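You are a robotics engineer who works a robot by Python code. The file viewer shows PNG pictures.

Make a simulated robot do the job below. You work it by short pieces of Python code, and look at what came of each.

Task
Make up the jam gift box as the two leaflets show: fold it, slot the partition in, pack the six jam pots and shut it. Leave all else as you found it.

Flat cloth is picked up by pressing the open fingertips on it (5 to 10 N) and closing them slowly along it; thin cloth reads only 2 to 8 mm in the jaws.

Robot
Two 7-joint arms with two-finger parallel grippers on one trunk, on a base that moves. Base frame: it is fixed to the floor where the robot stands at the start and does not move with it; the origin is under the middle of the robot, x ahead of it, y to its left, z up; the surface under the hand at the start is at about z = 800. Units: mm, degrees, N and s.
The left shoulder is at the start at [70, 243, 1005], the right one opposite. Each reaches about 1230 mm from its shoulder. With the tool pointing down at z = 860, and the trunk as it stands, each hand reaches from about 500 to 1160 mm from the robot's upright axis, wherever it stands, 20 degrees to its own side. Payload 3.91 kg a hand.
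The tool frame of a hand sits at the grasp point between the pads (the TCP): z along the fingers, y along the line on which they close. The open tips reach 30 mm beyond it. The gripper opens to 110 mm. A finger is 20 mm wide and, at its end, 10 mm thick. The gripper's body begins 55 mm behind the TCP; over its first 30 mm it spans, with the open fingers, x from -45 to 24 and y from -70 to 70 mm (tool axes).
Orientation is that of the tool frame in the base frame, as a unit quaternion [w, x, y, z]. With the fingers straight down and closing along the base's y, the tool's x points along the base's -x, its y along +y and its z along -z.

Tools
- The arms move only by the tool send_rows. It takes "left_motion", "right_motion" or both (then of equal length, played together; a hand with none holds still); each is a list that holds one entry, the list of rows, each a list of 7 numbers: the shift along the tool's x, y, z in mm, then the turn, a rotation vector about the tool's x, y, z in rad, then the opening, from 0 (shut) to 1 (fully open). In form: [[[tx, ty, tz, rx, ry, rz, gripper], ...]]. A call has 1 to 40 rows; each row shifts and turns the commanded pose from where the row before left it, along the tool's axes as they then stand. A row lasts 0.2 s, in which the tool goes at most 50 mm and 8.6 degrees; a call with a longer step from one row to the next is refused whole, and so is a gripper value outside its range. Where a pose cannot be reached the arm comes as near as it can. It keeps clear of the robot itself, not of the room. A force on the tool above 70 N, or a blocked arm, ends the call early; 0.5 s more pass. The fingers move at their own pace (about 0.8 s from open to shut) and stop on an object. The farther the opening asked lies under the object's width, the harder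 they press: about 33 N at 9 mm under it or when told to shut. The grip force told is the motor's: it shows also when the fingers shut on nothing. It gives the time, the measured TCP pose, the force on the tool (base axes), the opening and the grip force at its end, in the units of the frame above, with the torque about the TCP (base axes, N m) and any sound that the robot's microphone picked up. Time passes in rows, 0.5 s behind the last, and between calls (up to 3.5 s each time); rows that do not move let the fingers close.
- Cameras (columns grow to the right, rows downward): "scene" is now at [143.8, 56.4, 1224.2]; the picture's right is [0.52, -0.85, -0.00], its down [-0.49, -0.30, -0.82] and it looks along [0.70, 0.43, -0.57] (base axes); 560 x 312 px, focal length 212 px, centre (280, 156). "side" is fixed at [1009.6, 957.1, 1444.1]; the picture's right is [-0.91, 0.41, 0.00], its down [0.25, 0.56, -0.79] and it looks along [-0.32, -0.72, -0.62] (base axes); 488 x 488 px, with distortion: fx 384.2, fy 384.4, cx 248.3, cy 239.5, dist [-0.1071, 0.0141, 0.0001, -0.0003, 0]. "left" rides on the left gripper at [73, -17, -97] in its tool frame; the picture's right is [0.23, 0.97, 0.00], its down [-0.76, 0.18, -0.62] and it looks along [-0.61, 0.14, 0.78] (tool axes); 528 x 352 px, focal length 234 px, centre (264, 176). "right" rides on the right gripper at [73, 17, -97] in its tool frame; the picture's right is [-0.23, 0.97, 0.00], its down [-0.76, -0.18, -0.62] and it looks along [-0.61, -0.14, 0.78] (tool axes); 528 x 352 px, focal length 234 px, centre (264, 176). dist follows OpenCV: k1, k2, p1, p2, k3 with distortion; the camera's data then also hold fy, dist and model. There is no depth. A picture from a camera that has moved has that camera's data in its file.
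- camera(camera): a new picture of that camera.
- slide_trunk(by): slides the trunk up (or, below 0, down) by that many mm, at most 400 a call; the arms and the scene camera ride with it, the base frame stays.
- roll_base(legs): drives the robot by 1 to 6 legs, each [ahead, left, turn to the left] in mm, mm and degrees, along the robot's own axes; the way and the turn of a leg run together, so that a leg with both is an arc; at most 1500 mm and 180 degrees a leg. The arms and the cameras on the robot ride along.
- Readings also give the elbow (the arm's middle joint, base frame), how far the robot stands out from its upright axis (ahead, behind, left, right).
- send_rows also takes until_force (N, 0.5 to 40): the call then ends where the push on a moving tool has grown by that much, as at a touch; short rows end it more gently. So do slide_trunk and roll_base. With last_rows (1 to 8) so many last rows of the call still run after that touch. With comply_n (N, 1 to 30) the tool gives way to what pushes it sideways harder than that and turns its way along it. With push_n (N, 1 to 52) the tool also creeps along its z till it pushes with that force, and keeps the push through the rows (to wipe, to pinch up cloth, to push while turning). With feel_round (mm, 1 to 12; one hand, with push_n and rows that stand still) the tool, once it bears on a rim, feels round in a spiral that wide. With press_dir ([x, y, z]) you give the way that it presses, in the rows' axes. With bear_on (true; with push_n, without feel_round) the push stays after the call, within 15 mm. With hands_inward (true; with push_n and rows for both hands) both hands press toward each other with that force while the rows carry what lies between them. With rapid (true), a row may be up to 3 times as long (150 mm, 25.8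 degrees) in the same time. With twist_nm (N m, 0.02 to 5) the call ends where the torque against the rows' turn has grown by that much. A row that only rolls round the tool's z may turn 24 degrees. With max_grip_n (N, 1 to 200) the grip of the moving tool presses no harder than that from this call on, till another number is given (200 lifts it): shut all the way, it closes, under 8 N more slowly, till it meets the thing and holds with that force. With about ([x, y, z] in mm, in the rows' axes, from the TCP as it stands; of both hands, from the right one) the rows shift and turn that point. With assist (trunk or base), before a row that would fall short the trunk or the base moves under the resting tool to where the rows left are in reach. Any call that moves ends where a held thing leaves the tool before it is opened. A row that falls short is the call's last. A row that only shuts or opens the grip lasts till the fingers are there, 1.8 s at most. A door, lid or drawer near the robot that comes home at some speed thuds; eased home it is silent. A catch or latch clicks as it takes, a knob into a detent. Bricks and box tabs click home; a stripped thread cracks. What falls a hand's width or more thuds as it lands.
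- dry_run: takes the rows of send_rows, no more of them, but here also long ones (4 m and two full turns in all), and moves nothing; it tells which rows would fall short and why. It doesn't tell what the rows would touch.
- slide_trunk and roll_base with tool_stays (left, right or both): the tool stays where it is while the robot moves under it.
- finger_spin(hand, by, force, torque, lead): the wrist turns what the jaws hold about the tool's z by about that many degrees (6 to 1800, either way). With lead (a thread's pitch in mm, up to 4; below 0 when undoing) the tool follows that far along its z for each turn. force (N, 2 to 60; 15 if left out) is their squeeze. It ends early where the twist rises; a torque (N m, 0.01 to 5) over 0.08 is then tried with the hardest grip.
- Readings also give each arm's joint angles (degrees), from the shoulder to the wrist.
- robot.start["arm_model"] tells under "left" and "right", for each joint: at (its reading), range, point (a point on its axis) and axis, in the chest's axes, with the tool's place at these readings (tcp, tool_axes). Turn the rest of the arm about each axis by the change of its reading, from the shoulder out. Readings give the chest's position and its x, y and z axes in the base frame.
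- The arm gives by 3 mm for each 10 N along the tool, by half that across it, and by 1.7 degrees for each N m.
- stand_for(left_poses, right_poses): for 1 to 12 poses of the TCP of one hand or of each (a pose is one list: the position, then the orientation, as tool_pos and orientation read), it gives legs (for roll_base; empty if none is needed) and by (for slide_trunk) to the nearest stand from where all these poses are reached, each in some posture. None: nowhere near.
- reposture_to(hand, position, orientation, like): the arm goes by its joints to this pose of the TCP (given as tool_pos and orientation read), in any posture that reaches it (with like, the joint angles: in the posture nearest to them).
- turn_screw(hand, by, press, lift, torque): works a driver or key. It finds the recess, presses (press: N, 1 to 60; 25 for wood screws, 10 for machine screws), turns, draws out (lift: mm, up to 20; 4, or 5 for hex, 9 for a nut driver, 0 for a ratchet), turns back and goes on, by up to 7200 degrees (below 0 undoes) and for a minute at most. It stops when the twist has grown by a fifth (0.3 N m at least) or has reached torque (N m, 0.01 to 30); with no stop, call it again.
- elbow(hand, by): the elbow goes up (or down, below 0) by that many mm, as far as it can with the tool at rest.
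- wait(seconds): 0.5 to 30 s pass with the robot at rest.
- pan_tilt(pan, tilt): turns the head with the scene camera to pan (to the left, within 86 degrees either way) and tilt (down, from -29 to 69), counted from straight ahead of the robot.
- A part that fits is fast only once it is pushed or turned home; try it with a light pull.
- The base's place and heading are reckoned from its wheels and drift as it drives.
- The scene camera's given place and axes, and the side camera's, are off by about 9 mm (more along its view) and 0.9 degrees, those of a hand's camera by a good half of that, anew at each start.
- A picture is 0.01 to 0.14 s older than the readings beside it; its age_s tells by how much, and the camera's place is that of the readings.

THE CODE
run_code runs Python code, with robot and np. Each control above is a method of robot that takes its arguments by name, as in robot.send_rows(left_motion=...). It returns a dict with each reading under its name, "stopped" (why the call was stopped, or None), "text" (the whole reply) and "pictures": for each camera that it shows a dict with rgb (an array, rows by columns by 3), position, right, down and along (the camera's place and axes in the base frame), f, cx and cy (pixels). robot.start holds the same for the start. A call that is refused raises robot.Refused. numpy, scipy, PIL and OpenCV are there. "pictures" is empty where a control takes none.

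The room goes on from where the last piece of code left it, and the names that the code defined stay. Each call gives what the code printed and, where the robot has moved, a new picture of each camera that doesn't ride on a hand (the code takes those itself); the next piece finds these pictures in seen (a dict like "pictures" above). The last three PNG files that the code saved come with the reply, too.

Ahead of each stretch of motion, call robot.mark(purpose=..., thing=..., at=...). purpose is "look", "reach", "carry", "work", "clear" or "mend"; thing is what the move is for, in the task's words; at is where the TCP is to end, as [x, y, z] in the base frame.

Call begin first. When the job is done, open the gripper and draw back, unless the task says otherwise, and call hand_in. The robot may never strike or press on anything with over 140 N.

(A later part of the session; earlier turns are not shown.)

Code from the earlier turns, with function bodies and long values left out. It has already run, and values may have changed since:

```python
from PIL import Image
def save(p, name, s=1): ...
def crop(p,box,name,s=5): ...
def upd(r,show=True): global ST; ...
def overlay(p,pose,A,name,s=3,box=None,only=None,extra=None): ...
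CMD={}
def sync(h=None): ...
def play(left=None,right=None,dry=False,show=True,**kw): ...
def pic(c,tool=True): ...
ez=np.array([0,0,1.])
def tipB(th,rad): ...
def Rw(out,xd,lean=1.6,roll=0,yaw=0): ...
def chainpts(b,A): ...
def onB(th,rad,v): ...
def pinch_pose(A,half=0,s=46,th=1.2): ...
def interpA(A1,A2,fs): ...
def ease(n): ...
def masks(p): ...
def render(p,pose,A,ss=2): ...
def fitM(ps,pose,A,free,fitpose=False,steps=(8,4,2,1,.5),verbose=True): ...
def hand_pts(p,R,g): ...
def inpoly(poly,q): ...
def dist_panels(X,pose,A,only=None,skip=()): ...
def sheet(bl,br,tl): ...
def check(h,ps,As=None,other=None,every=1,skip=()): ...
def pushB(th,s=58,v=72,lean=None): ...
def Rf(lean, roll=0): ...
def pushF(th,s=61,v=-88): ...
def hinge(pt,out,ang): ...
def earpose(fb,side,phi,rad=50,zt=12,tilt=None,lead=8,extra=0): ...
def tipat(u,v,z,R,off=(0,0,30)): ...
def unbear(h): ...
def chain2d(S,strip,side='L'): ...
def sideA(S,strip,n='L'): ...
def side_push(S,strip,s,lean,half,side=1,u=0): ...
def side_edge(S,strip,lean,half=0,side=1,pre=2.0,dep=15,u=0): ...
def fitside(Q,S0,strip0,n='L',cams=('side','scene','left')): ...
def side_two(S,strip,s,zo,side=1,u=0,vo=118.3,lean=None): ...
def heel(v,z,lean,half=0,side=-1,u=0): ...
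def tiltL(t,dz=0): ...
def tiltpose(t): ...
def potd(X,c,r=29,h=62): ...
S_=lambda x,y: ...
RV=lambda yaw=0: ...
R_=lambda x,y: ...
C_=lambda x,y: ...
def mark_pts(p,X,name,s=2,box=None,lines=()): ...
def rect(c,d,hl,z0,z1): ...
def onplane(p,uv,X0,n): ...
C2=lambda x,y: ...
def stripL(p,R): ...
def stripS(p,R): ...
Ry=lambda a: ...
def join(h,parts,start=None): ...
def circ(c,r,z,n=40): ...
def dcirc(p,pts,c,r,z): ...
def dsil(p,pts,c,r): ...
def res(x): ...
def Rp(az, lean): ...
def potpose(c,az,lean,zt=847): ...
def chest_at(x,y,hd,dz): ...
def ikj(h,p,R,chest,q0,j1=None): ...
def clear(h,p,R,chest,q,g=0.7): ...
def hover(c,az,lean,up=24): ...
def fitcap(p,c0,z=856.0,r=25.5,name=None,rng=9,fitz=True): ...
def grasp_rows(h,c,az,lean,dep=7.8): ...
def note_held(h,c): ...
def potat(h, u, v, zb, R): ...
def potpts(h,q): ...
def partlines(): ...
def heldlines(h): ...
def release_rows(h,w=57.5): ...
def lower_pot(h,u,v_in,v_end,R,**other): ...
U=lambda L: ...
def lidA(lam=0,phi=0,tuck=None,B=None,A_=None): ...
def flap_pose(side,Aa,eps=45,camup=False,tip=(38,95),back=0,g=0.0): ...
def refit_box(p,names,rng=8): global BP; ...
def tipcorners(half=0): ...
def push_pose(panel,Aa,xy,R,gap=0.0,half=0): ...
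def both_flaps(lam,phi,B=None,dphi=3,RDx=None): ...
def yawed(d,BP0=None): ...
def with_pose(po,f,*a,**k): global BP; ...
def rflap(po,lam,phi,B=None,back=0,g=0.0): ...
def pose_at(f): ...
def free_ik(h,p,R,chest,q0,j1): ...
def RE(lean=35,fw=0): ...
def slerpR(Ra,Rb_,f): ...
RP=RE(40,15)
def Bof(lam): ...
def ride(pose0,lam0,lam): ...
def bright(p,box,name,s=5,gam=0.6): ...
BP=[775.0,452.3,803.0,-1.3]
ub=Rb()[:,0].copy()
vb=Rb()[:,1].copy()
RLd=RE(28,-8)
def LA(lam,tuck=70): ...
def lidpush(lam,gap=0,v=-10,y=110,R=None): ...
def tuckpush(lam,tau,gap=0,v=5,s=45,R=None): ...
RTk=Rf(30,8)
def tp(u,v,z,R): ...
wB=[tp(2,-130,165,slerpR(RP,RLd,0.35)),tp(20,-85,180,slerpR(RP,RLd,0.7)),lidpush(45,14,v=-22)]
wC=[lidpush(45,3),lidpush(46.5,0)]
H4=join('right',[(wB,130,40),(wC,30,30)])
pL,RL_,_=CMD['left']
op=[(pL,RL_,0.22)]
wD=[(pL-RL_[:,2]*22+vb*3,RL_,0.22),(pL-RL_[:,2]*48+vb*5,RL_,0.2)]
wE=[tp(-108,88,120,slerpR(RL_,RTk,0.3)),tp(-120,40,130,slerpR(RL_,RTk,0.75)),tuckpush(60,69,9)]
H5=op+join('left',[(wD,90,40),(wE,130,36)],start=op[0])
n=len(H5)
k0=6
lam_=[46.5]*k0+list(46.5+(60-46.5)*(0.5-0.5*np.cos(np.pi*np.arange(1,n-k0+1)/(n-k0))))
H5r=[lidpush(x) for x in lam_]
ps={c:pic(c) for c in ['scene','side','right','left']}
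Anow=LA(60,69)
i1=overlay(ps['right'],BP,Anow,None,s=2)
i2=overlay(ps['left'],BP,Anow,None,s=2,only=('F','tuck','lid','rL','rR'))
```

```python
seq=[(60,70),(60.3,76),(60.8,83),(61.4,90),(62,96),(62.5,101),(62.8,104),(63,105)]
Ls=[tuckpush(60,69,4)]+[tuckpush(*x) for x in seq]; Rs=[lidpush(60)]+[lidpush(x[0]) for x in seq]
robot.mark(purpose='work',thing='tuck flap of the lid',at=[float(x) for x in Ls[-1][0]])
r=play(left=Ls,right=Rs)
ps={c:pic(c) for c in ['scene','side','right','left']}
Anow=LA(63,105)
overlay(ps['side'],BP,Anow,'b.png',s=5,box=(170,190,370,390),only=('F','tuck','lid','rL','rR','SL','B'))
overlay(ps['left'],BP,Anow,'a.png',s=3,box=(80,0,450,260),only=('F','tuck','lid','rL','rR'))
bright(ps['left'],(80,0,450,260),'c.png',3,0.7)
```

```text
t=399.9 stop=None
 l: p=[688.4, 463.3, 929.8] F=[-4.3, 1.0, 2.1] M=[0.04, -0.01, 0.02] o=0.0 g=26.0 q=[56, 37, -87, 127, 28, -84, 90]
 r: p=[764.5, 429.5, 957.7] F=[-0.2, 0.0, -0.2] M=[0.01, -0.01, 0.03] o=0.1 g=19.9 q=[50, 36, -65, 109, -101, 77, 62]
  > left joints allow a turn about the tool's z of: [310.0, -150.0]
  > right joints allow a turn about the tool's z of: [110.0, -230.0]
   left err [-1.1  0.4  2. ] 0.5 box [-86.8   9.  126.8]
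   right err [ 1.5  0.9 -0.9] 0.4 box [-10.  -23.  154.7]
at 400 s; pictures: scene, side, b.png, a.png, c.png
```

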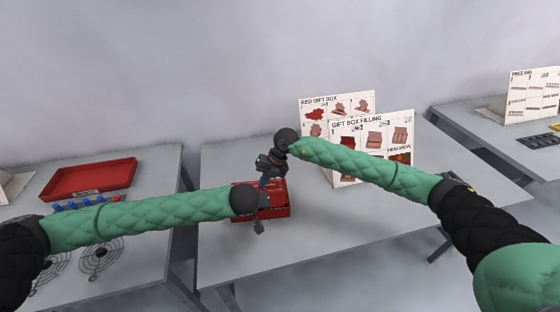

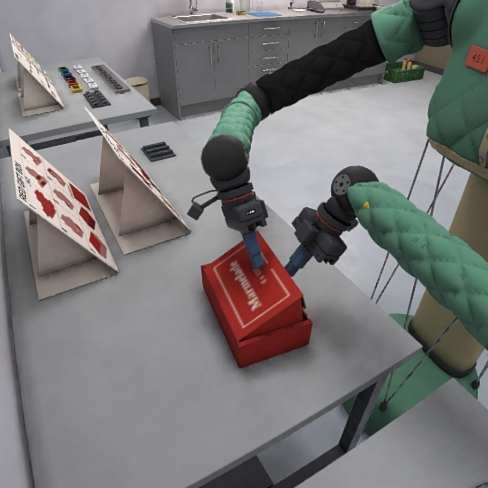

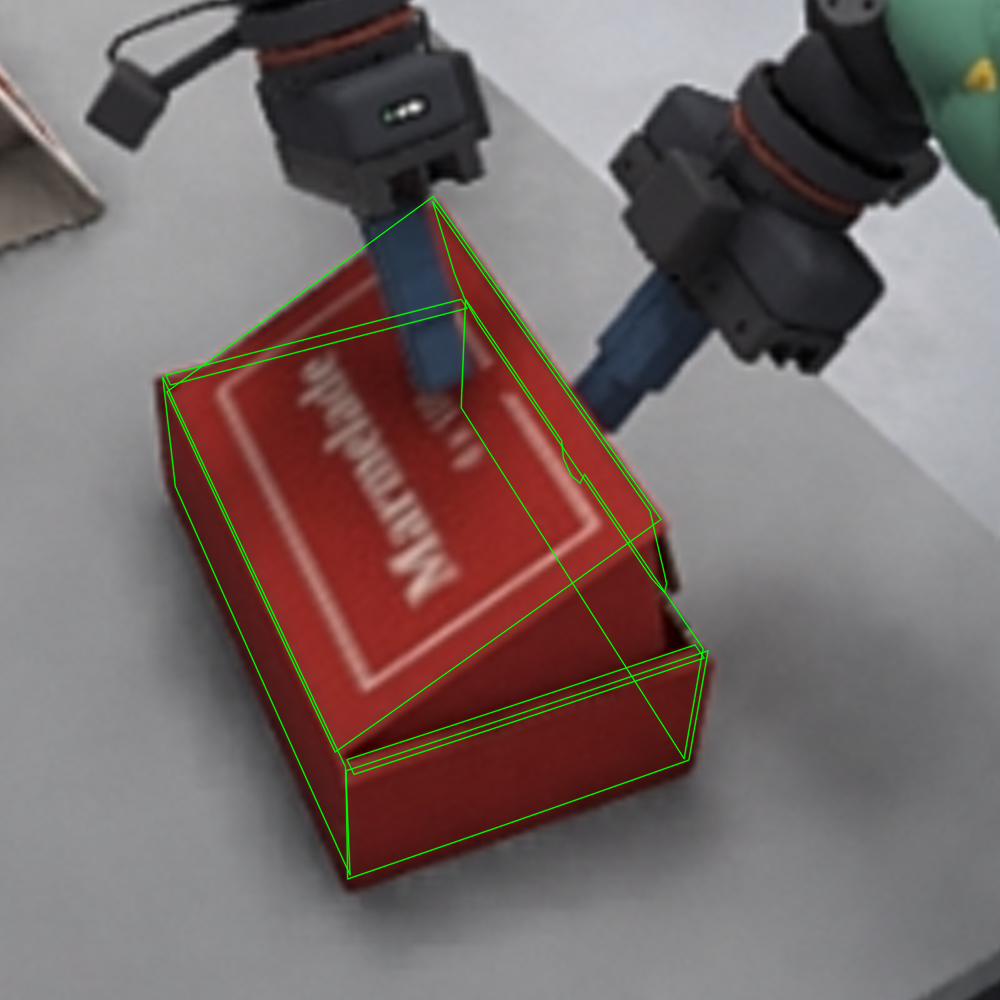

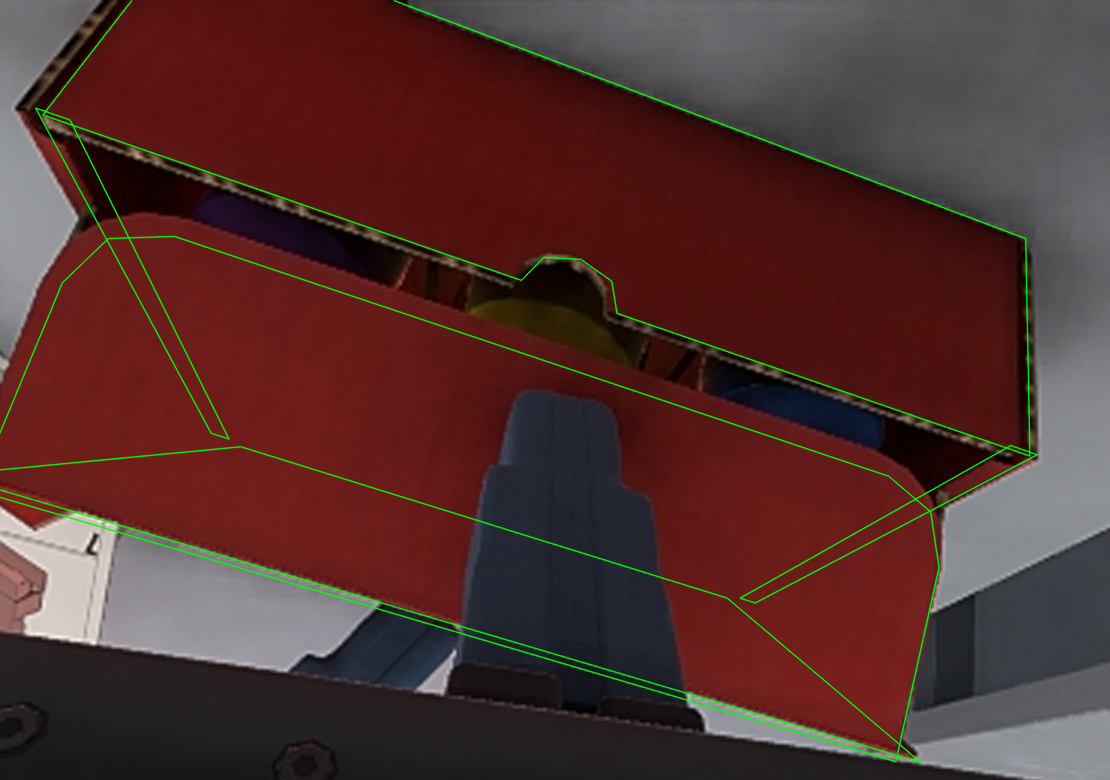

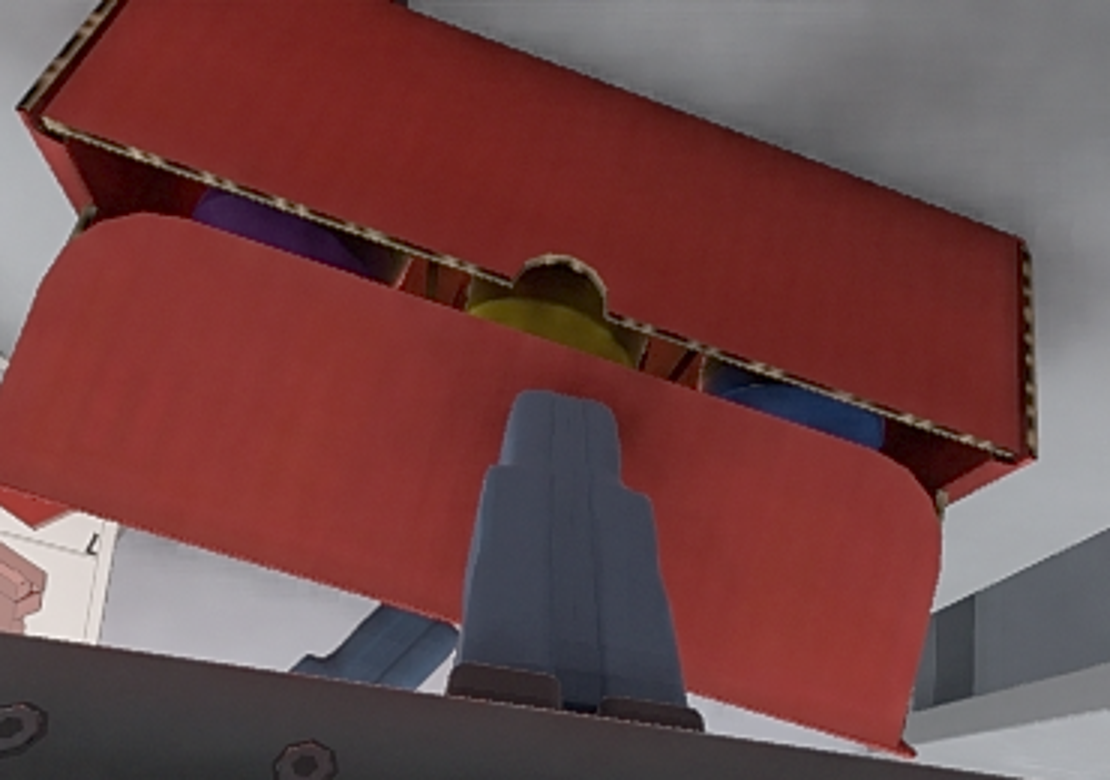

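```python
seq=[(63.8,105.5),(65.2,106),(66.8,106),(68.4,105.5),(70,105),(71,104.5),(71.5,104)]
Ls=[tuckpush(*x) for x in seq]; Rs=[lidpush(x[0]) for x in seq]
robot.mark(purpose='work',thing='tuck flap of the lid',at=[float(x) for x in Ls[-1][0]])
r=play(left=Ls,right=Rs,until_force=10)
ps={c:pic(c) for c in ['scene','side','right','left']}
Anow=LA(71.5,104)
overlay(ps['side'],BP,Anow,'b.png',s=5,box=(170,190,370,390),only=('F','tuck','lid','rL','rR','SL','B'))
bright(ps['left'],(50,0,480,280),'c.png',3,0.7)
```

```text
t=401.7 stop=None
 l: p=[683.4, 462.6, 906.3] F=[-3.2, -0.1, 0.4] M=[-0.01, 0.03, 0.02] o=0.0 g=25.8 q=[55, 37, -88, 126, 26, -82, 90]
 r: p=[755.7, 429.2, 942.9] F=[1.4, 0.1, 0.6] M=[-0.01, -0.06, 0.0] o=0.1 g=20.3 q=[49, 37, -65, 110, -102, 76, 62]
  > left joints allow a turn about the tool's z of: [310.0, -150.0]
  > right joints allow a turn about the tool's z of: [110.0, -230.0]
   left err [-1.5 -0.4  0.2] 0.4 box [-91.8   8.2 103.3]
   right err [ 1.2  0.4 -0.4] 0.6 box [-18.8 -23.5 139.9]
at 402 s; pictures: scene, side, b.png, c.png
```

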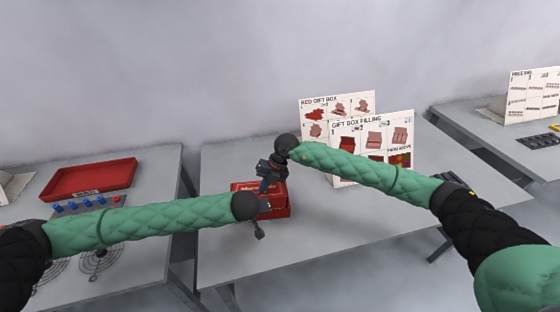

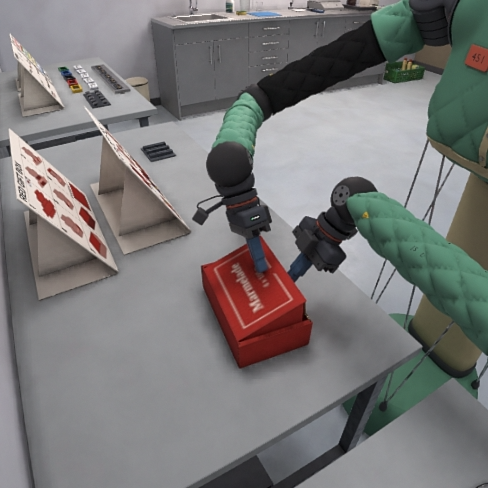

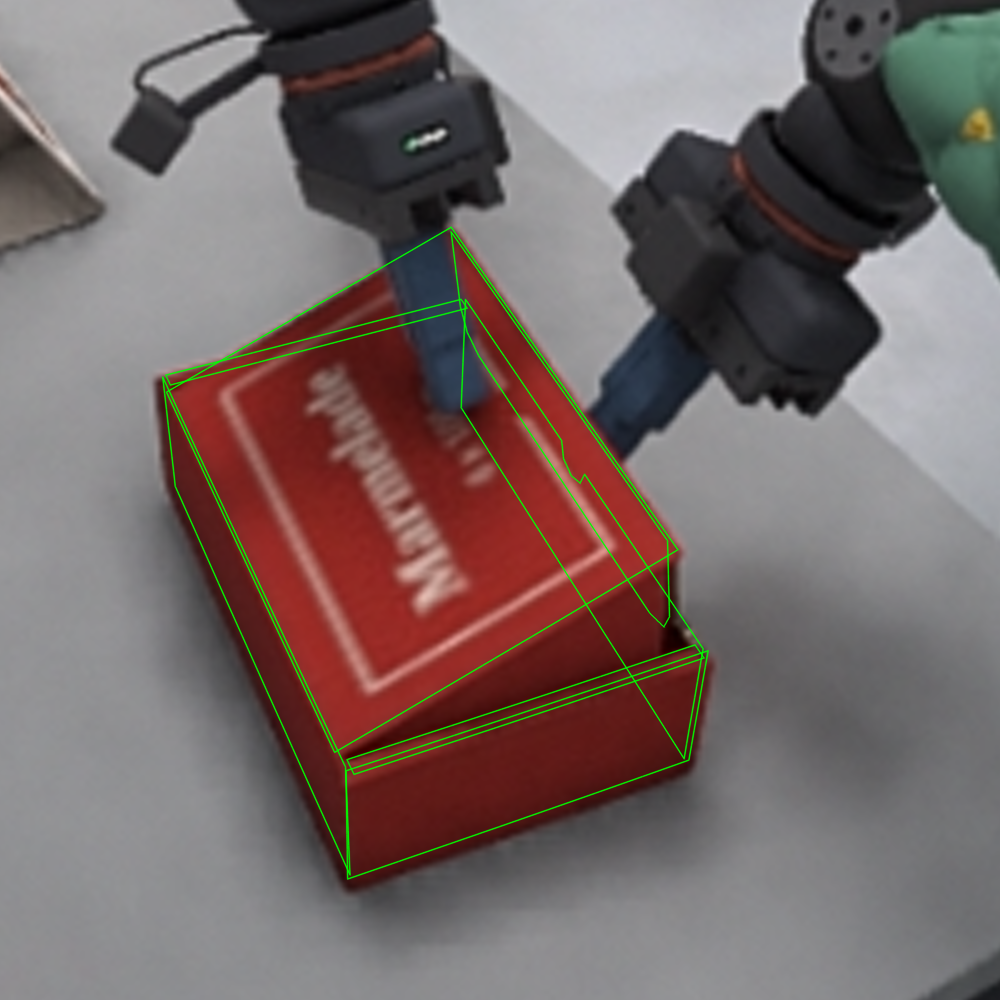

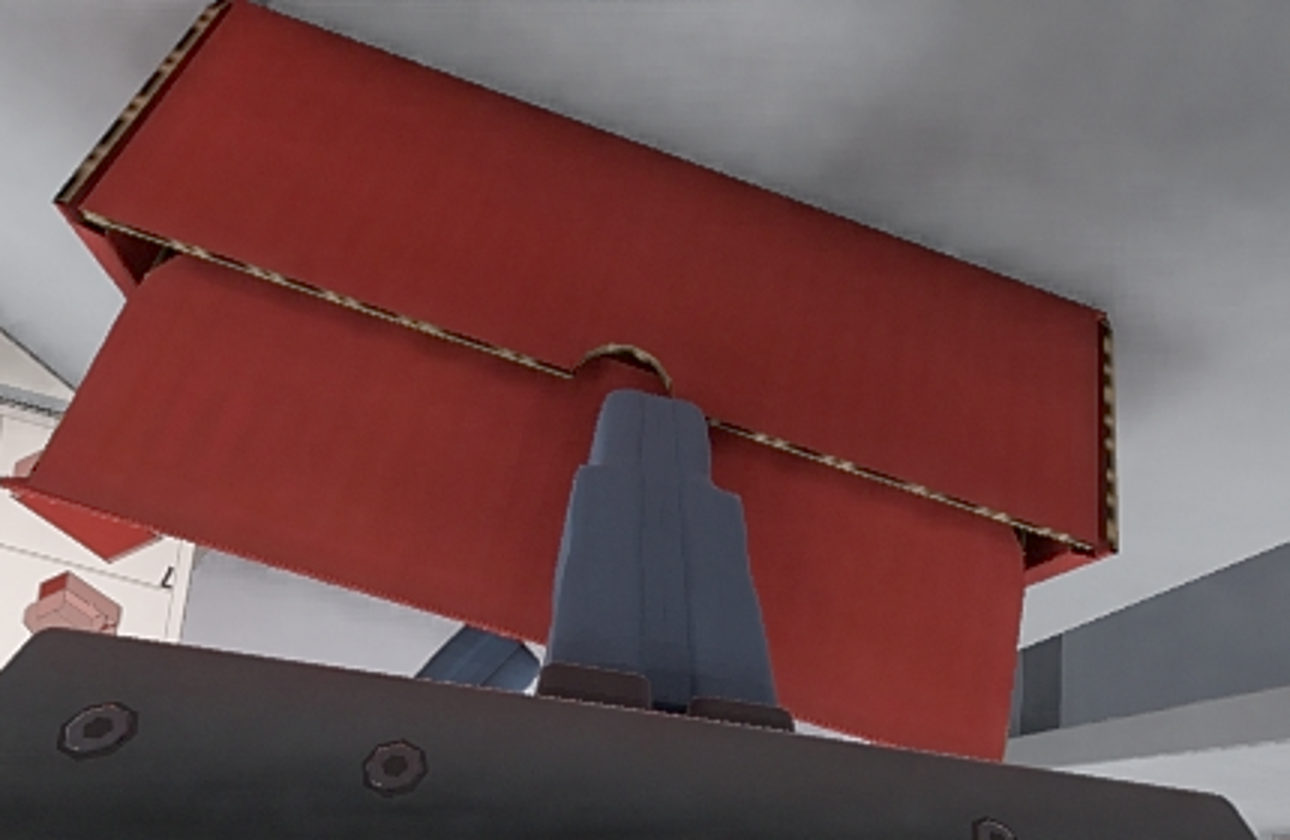

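```python
pL,RL_,_=CMD['left']
Ls=join('left',[([(pL-ub*10+ez*2,RL_,0)],25,30),([(pL-ub*45+ez*12,RL_,0)],40,30)])
lam_=[71.5,71.8,72.5,74,76.5,79.5,82.5,85.5,88,90,91.5,92.5]
Rs=[lidpush(x) for x in lam_]
robot.mark(purpose='work',thing='lid',at=[float(x) for x in Rs[-1][0]])
r=play(left=Ls,right=Rs,until_force=16)
ps={c:pic(c) for c in ['scene','side','right','left']}
Anow=LA(92.5,90)
overlay(ps['side'],BP,Anow,'b.png',s=5,box=(170,190,370,390),only=('F','lid','rL','rR','SL','B'))
bright(ps['left'],(50,0,480,280),'c.png',3,0.7)
```

```text
t=405.0 stop=None
 l: p=[640.5, 464.3, 919.3] F=[-0.9, -0.6, 0.0] M=[0.01, 0.0, 0.0] o=0.0 g=25.7 q=[54, 37, -89, 131, 24, -86, 93]
 r: p=[745.6, 429.4, 902.0] F=[-1.8, 0.6, 3.2] M=[0.03, 0.03, 0.0] o=0.1 g=19.6 q=[47, 37, -66, 108, -104, 74, 61]
  > left joints allow a turn about the tool's z of: [320.0, -150.0]
  > right joints allow a turn about the tool's z of: [130.0, -230.0]
   left err [0.6 0.3 1.2] 0.5 box [-134.7    8.9  116.3]
   right err [ 1.2  0.4 -1.3] 0.5 box [-28.9 -23.6  99. ]
at 405 s; pictures: scene, side, b.png, c.png
```

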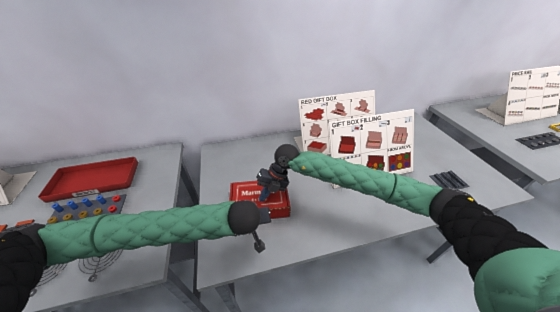

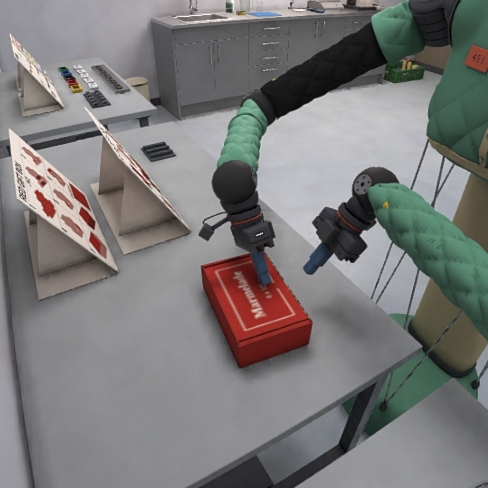

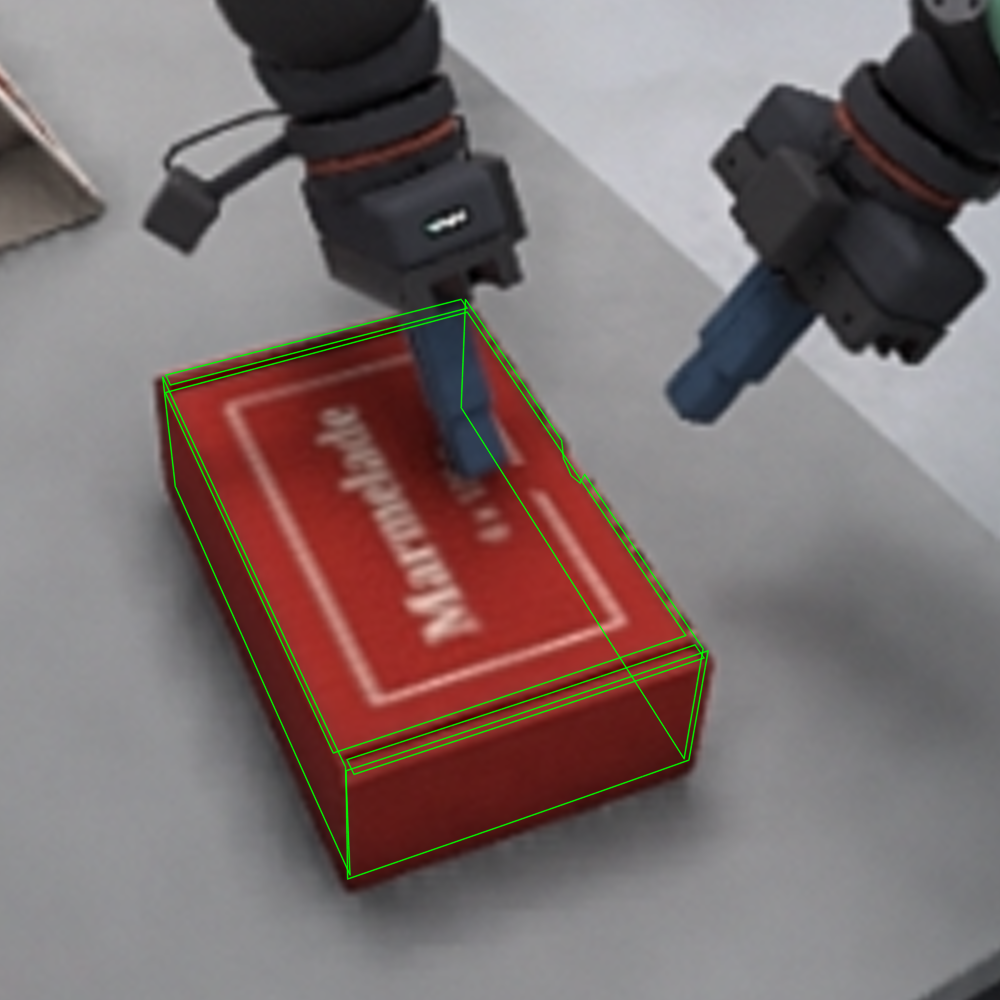

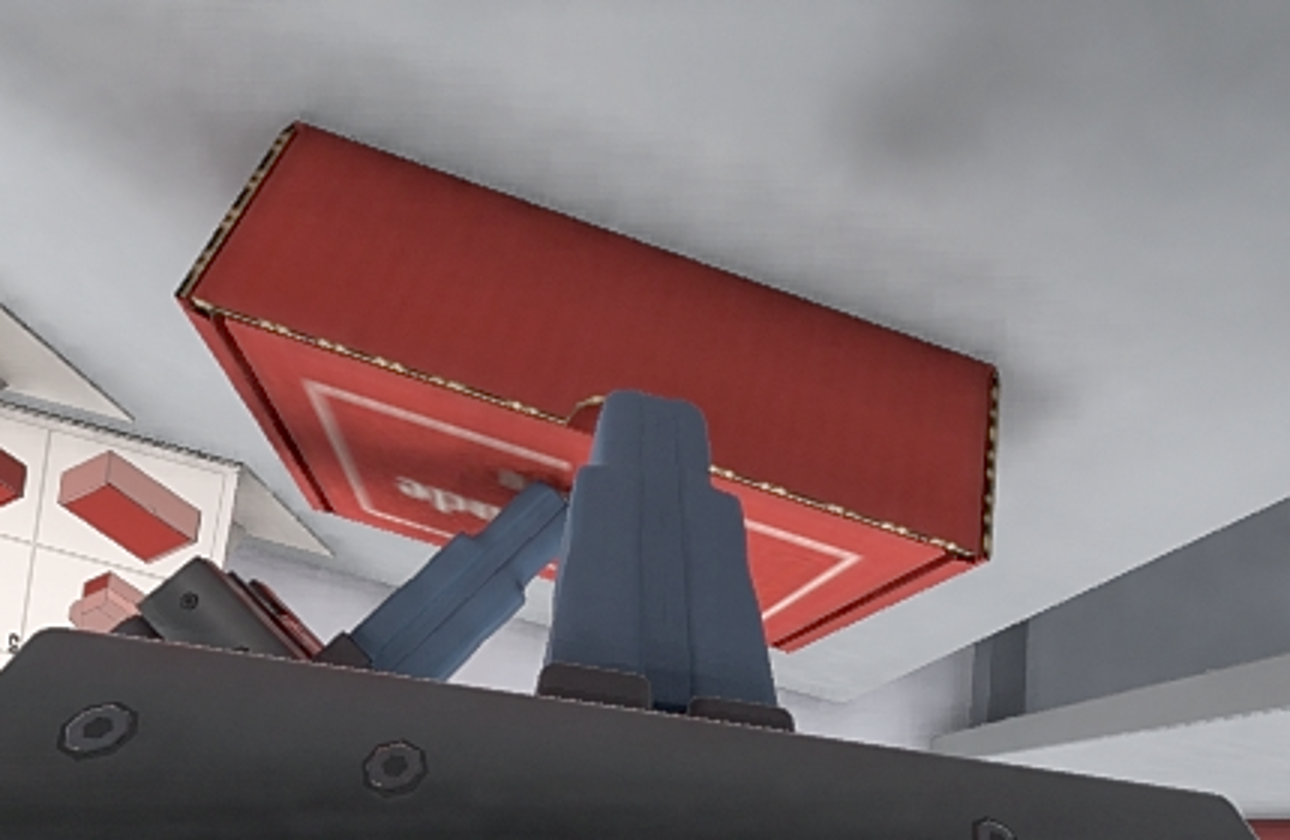

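```python
pb=ps['left']
pR,RR_,_=CMD['right']
Rs=join('right',[([(pR+ez*6,RR_,0)],20,30),([(pR+ez*40-vb*12,RR_,0)],70,30)])
robot.mark(purpose='clear',thing='lid',at=[float(x) for x in Rs[-1][0]])
r=play(right=Rs)
ps={c:pic(c) for c in ['scene','side','right','left']}
bright(ps['side'],(185,235,330,380),'b.png',7,0.8)
i1=np.array(Image.fromarray(pb['rgb']).crop((90,60,400,230)).resize((1240,680),Image.BICUBIC)); i2=np.array(Image.fromarray(ps['left']['rgb']).crop((90,60,400,230)).resize((1240,680),Image.BICUBIC))
Image.fromarray((255*(np.concatenate([i1,i2])/255.)**0.7).astype(np.uint8)).save('c.png')
save(ps['right'],'a.png',2)
```

```text
t=406.6 stop=None
 l: p=[640.6, 464.1, 919.2] F=[0.3, 0.1, -0.2] M=[0.0, 0.01, 0.02] o=0.0 g=25.7 q=[54, 37, -89, 131, 24, -86, 93]
 r: p=[745.3, 418.2, 942.9] F=[-0.5, 0.8, -0.4] M=[-0.01, -0.03, 0.03] o=0.1 g=19.9 q=[48, 38, -65, 111, -102, 76, 62]
  > right joints allow a turn about the tool's z of: [110.0, -230.0]
   right err [ 1.2  1.2 -0.4] 0.4 box [-28.9 -34.8 139.9]
at 407 s; pictures: scene, side, b.png, c.png, a.png
```

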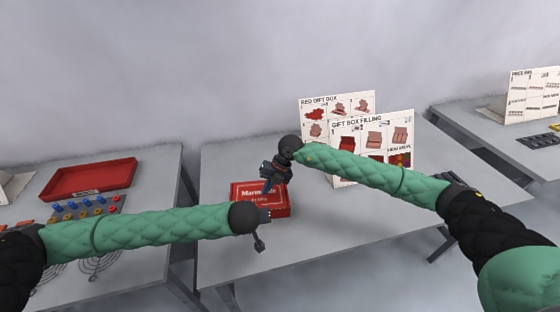

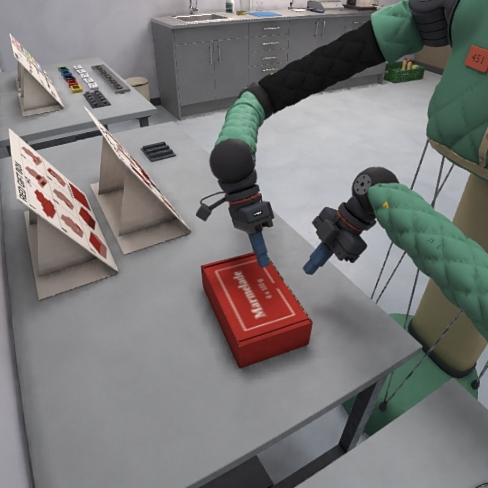

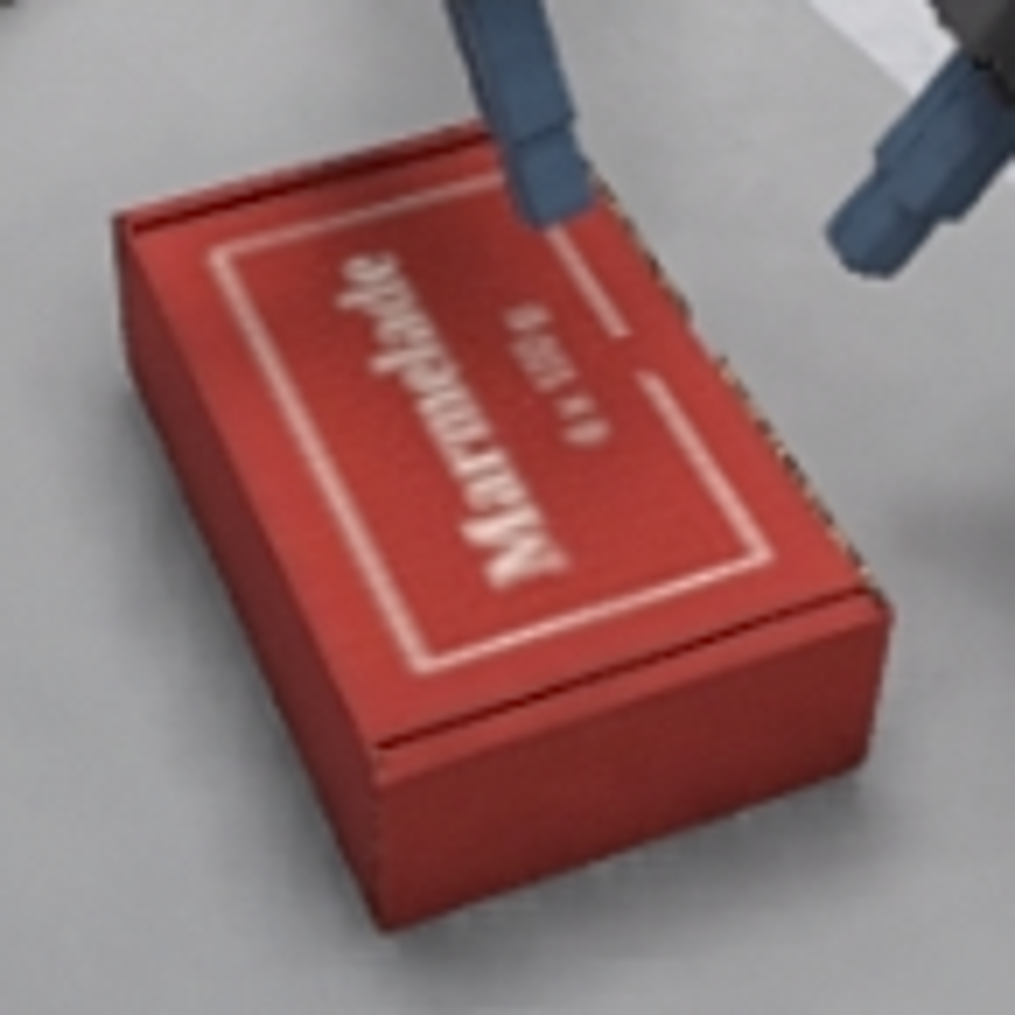

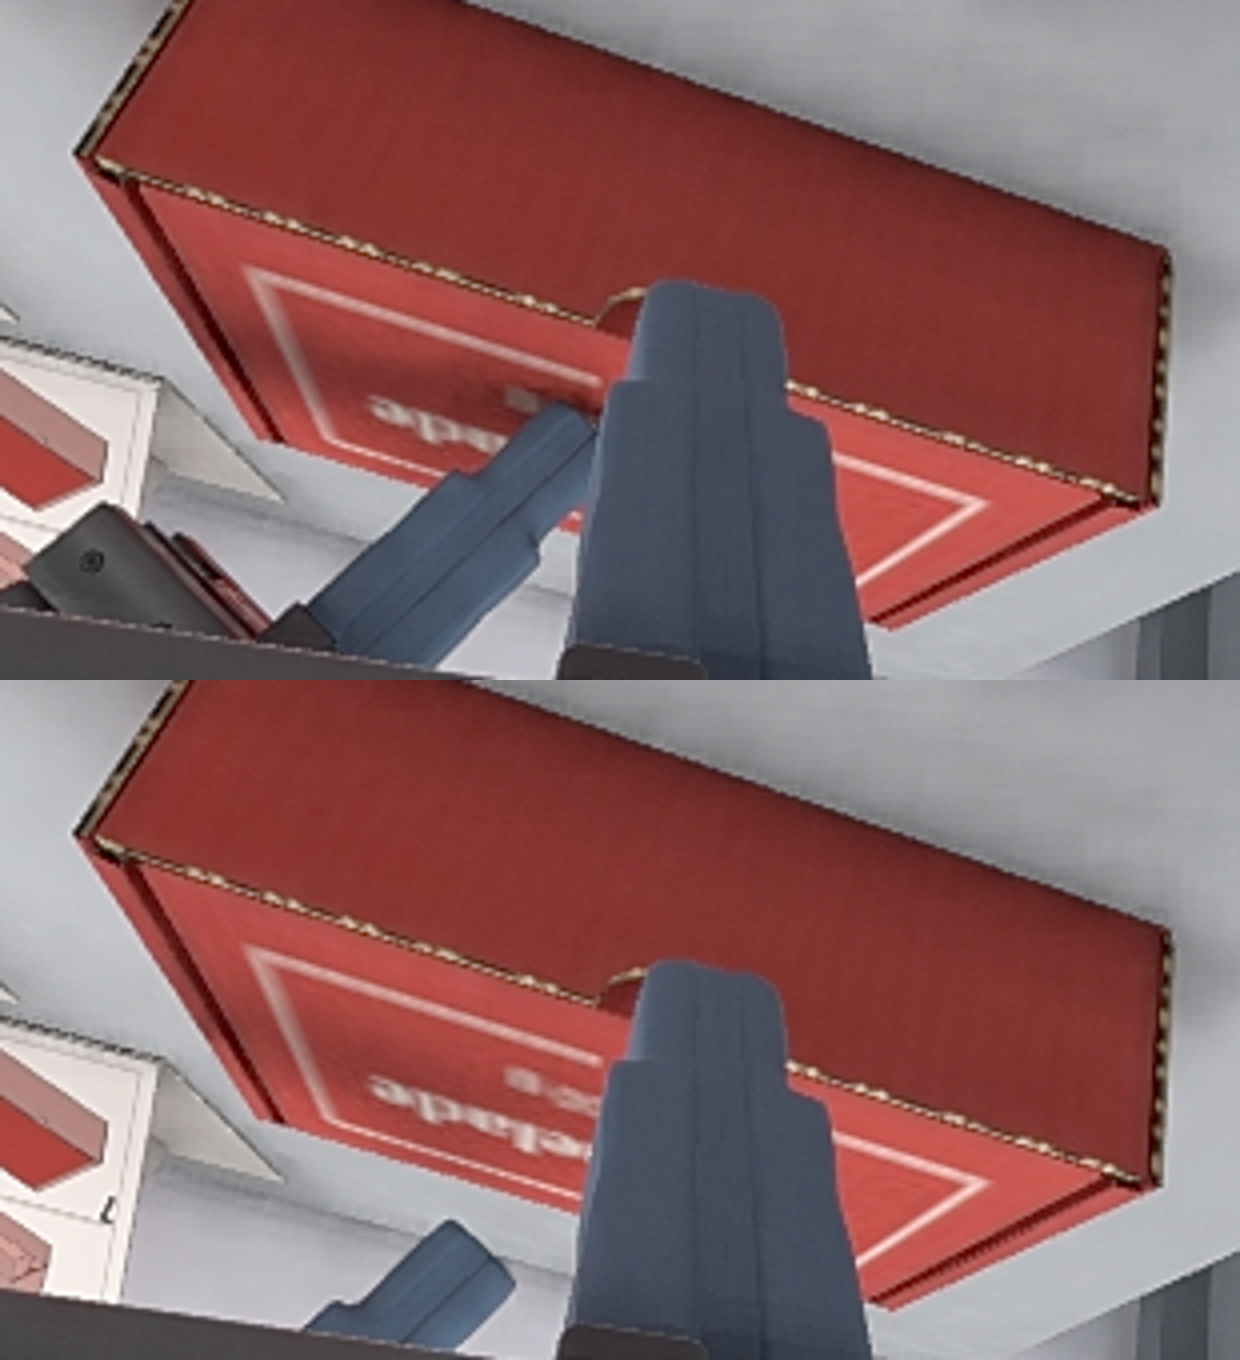

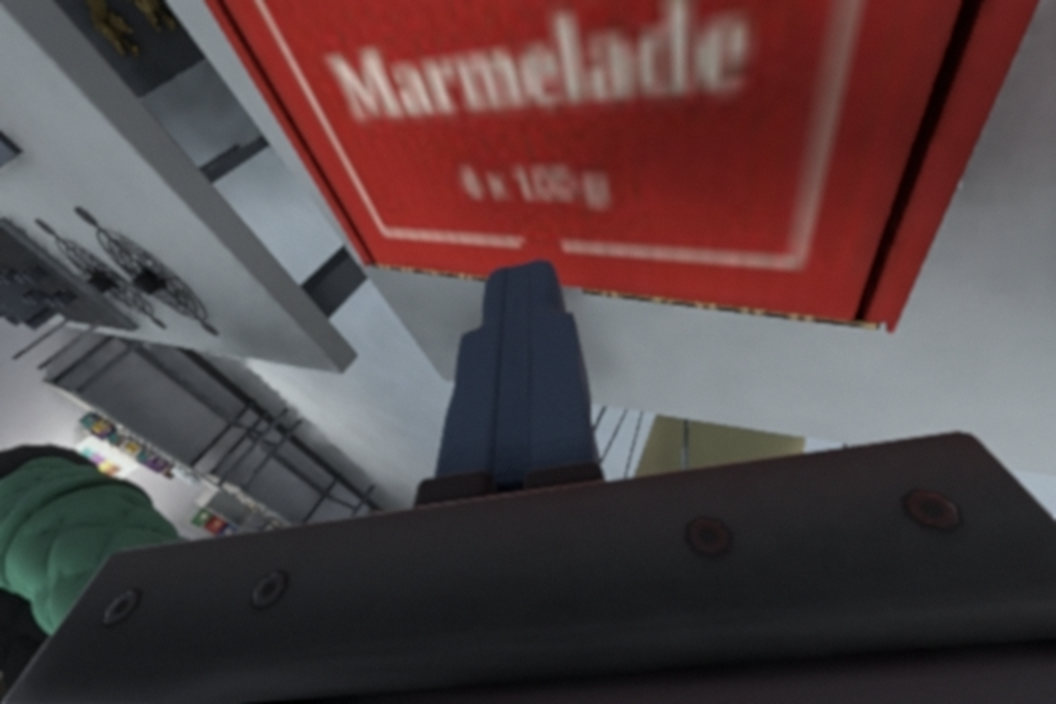

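```python
pb=ps
pR,RR_,_=CMD['right']; pL,RL_,_=CMD['left']
Rs=join('right',[([(pR+ez*50-vb*20-ub*15,RR_,0.15),(pR+ez*130-vb*110-ub*110,slerpR(RR_,RE(10,5),0.8),1.0)],150,40)])
Ls=join('left',[([(pL+ez*50+vb*35-ub*8,RL_,0.25),(pL+ez*140+vb*170-ub*15,Rf(20,5),1.0)],150,40)])
check('right',Rs,As=LA(93,90),other=Ls,every=2); check('left',Ls,As=LA(93,90),other=Rs,every=2)
r=play(left=Ls,right=Rs,dry=True)
```

```text
0 [-33 -41 155] fing (53, 'lid') body (99, 'rR') cam (132, 'lid') arm (200, 'rR') hands 74 leaf 205 zmin 124 q [49, 39, -64, 111, -101, 77, 62] 
2 [-52 -64 203] fing (96, 'lid') body (154, 'rR') cam (185, 'rR') arm (253, 'rR') hands 82 leaf 210 zmin 167 q [51, 42, -63, 117, -100, 80, 66] 
4 [-84 -96 240] fing (128, 'rR') body (207, 'rR') cam (239, 'rR') arm (299, 'rR') hands 97 leaf 230 zmin 199 q [53, 46, -63, 125, -103, 84, 72] 
6 [-127 -135  266] fing (173, 'rR') body (253, 'rR') cam (283, 'rR') arm (340, 'rR') hands 146 leaf 260 zmin 224 q [55, 50, -63, 133, -105, 89, 77] 
7 [-140 -146  270] fing (186, 'SR') body (263, 'rR') cam (292, 'rR') arm (349, 'rR') hands 173 leaf 270 zmin 228 q [55, 52, -63, 135, -106, 89, 78] 
0 [-137   16  127] fing (53, 'F') body (129, 'F') cam (184, 'F') arm (220, 'F') hands 74 leaf 383 zmin 97 q [54, 39, -88, 132, 25, -85, 92] 
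2 [-144   49  171] fing (91, 'F') body (170, 'F') cam (216, 'F') arm (260, 'F') hands 82 leaf 412 zmin 139 q [56, 43, -86, 136, 30, -86, 91] 
4 [-147   90  207] fing (123, 'F') body (208, 'F') cam (247, 'F') arm (293, 'F') hands 97 leaf 445 zmin 173 q [59, 48, -83, 139, 39, -86, 88] 
6 [-149  138  237] fing (159, 'F') body (242, 'rL') cam (279, 'F') arm (324, 'F') hands 146 leaf 481 zmin 203 q [62, 54, -80, 141, 48, -85, 84] 
8 [-150  179  255] fing (177, 'rL') body (262, 'rL') cam (299, 'F') arm (347, 'rL') hands 183 leaf 511 zmin 220 q [63, 60, -78, 141, 54, -84, 79] 
every row is in reach
at 407 s; pictures: scene, side
```

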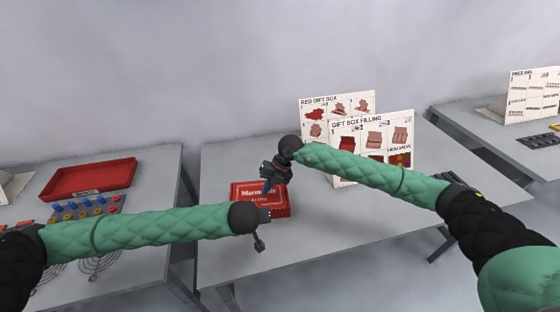

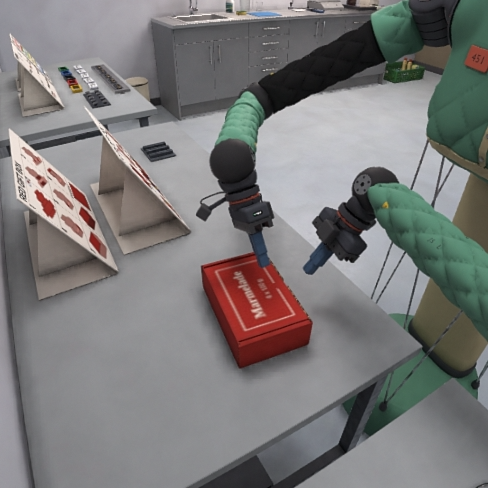

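```python
robot.mark(purpose='clear',thing='jam gift box',at=[float(x) for x in Rs[-1][0]])
r=play(left=Ls,right=Rs)
upd(robot.wait(seconds=4),False)
ps={c:pic(c) for c in ['scene','side','right','left']}
def cr(p,box,s): return np.array(Image.fromarray(p['rgb']).crop(box).resize(((box[2]-box[0])*s,(box[3]-box[1])*s),Image.BICUBIC))
Image.fromarray(np.concatenate([cr(pb['side'],(185,235,330,380),5),cr(ps['side'],(185,235,330,380),5)],1)).save('a.png')
crop(ps['scene'],(170,70,500,290),'b.png',4)
Image.fromarray(np.concatenate([cr(ps['left'],(0,0,528,352),2),cr(ps['right'],(0,0,528,352),2)])).save('c.png')
```

```text
t=409.5 stop=None
 l: p=[628.5, 633.7, 1060.1] F=[-1.0, 0.2, 0.5] M=[-0.02, -0.01, 0.04] o=110.0 g=0.0 q=[63, 59, -78, 142, 54, -86, 80]
 r: p=[632.1, 310.6, 1073.4] F=[-0.1, 1.5, 0.0] M=[0.02, 0.02, 0.0] o=110.0 g=0.1 q=[55, 52, -63, 136, -106, 89, 79]
  > left joints allow a turn about the tool's z of: [280.0, -120.0]
  > right joints allow a turn about the tool's z of: [100.0, -250.0]
   left err [-0.3 -0.6  2. ] 0.5 box [-150.6  178.   257.1]
   right err [0.5 1.  0.1] 0.2 box [-139.6 -144.9  270.4]
at 414 s; pictures: scene, side, a.png, b.png, c.png
```

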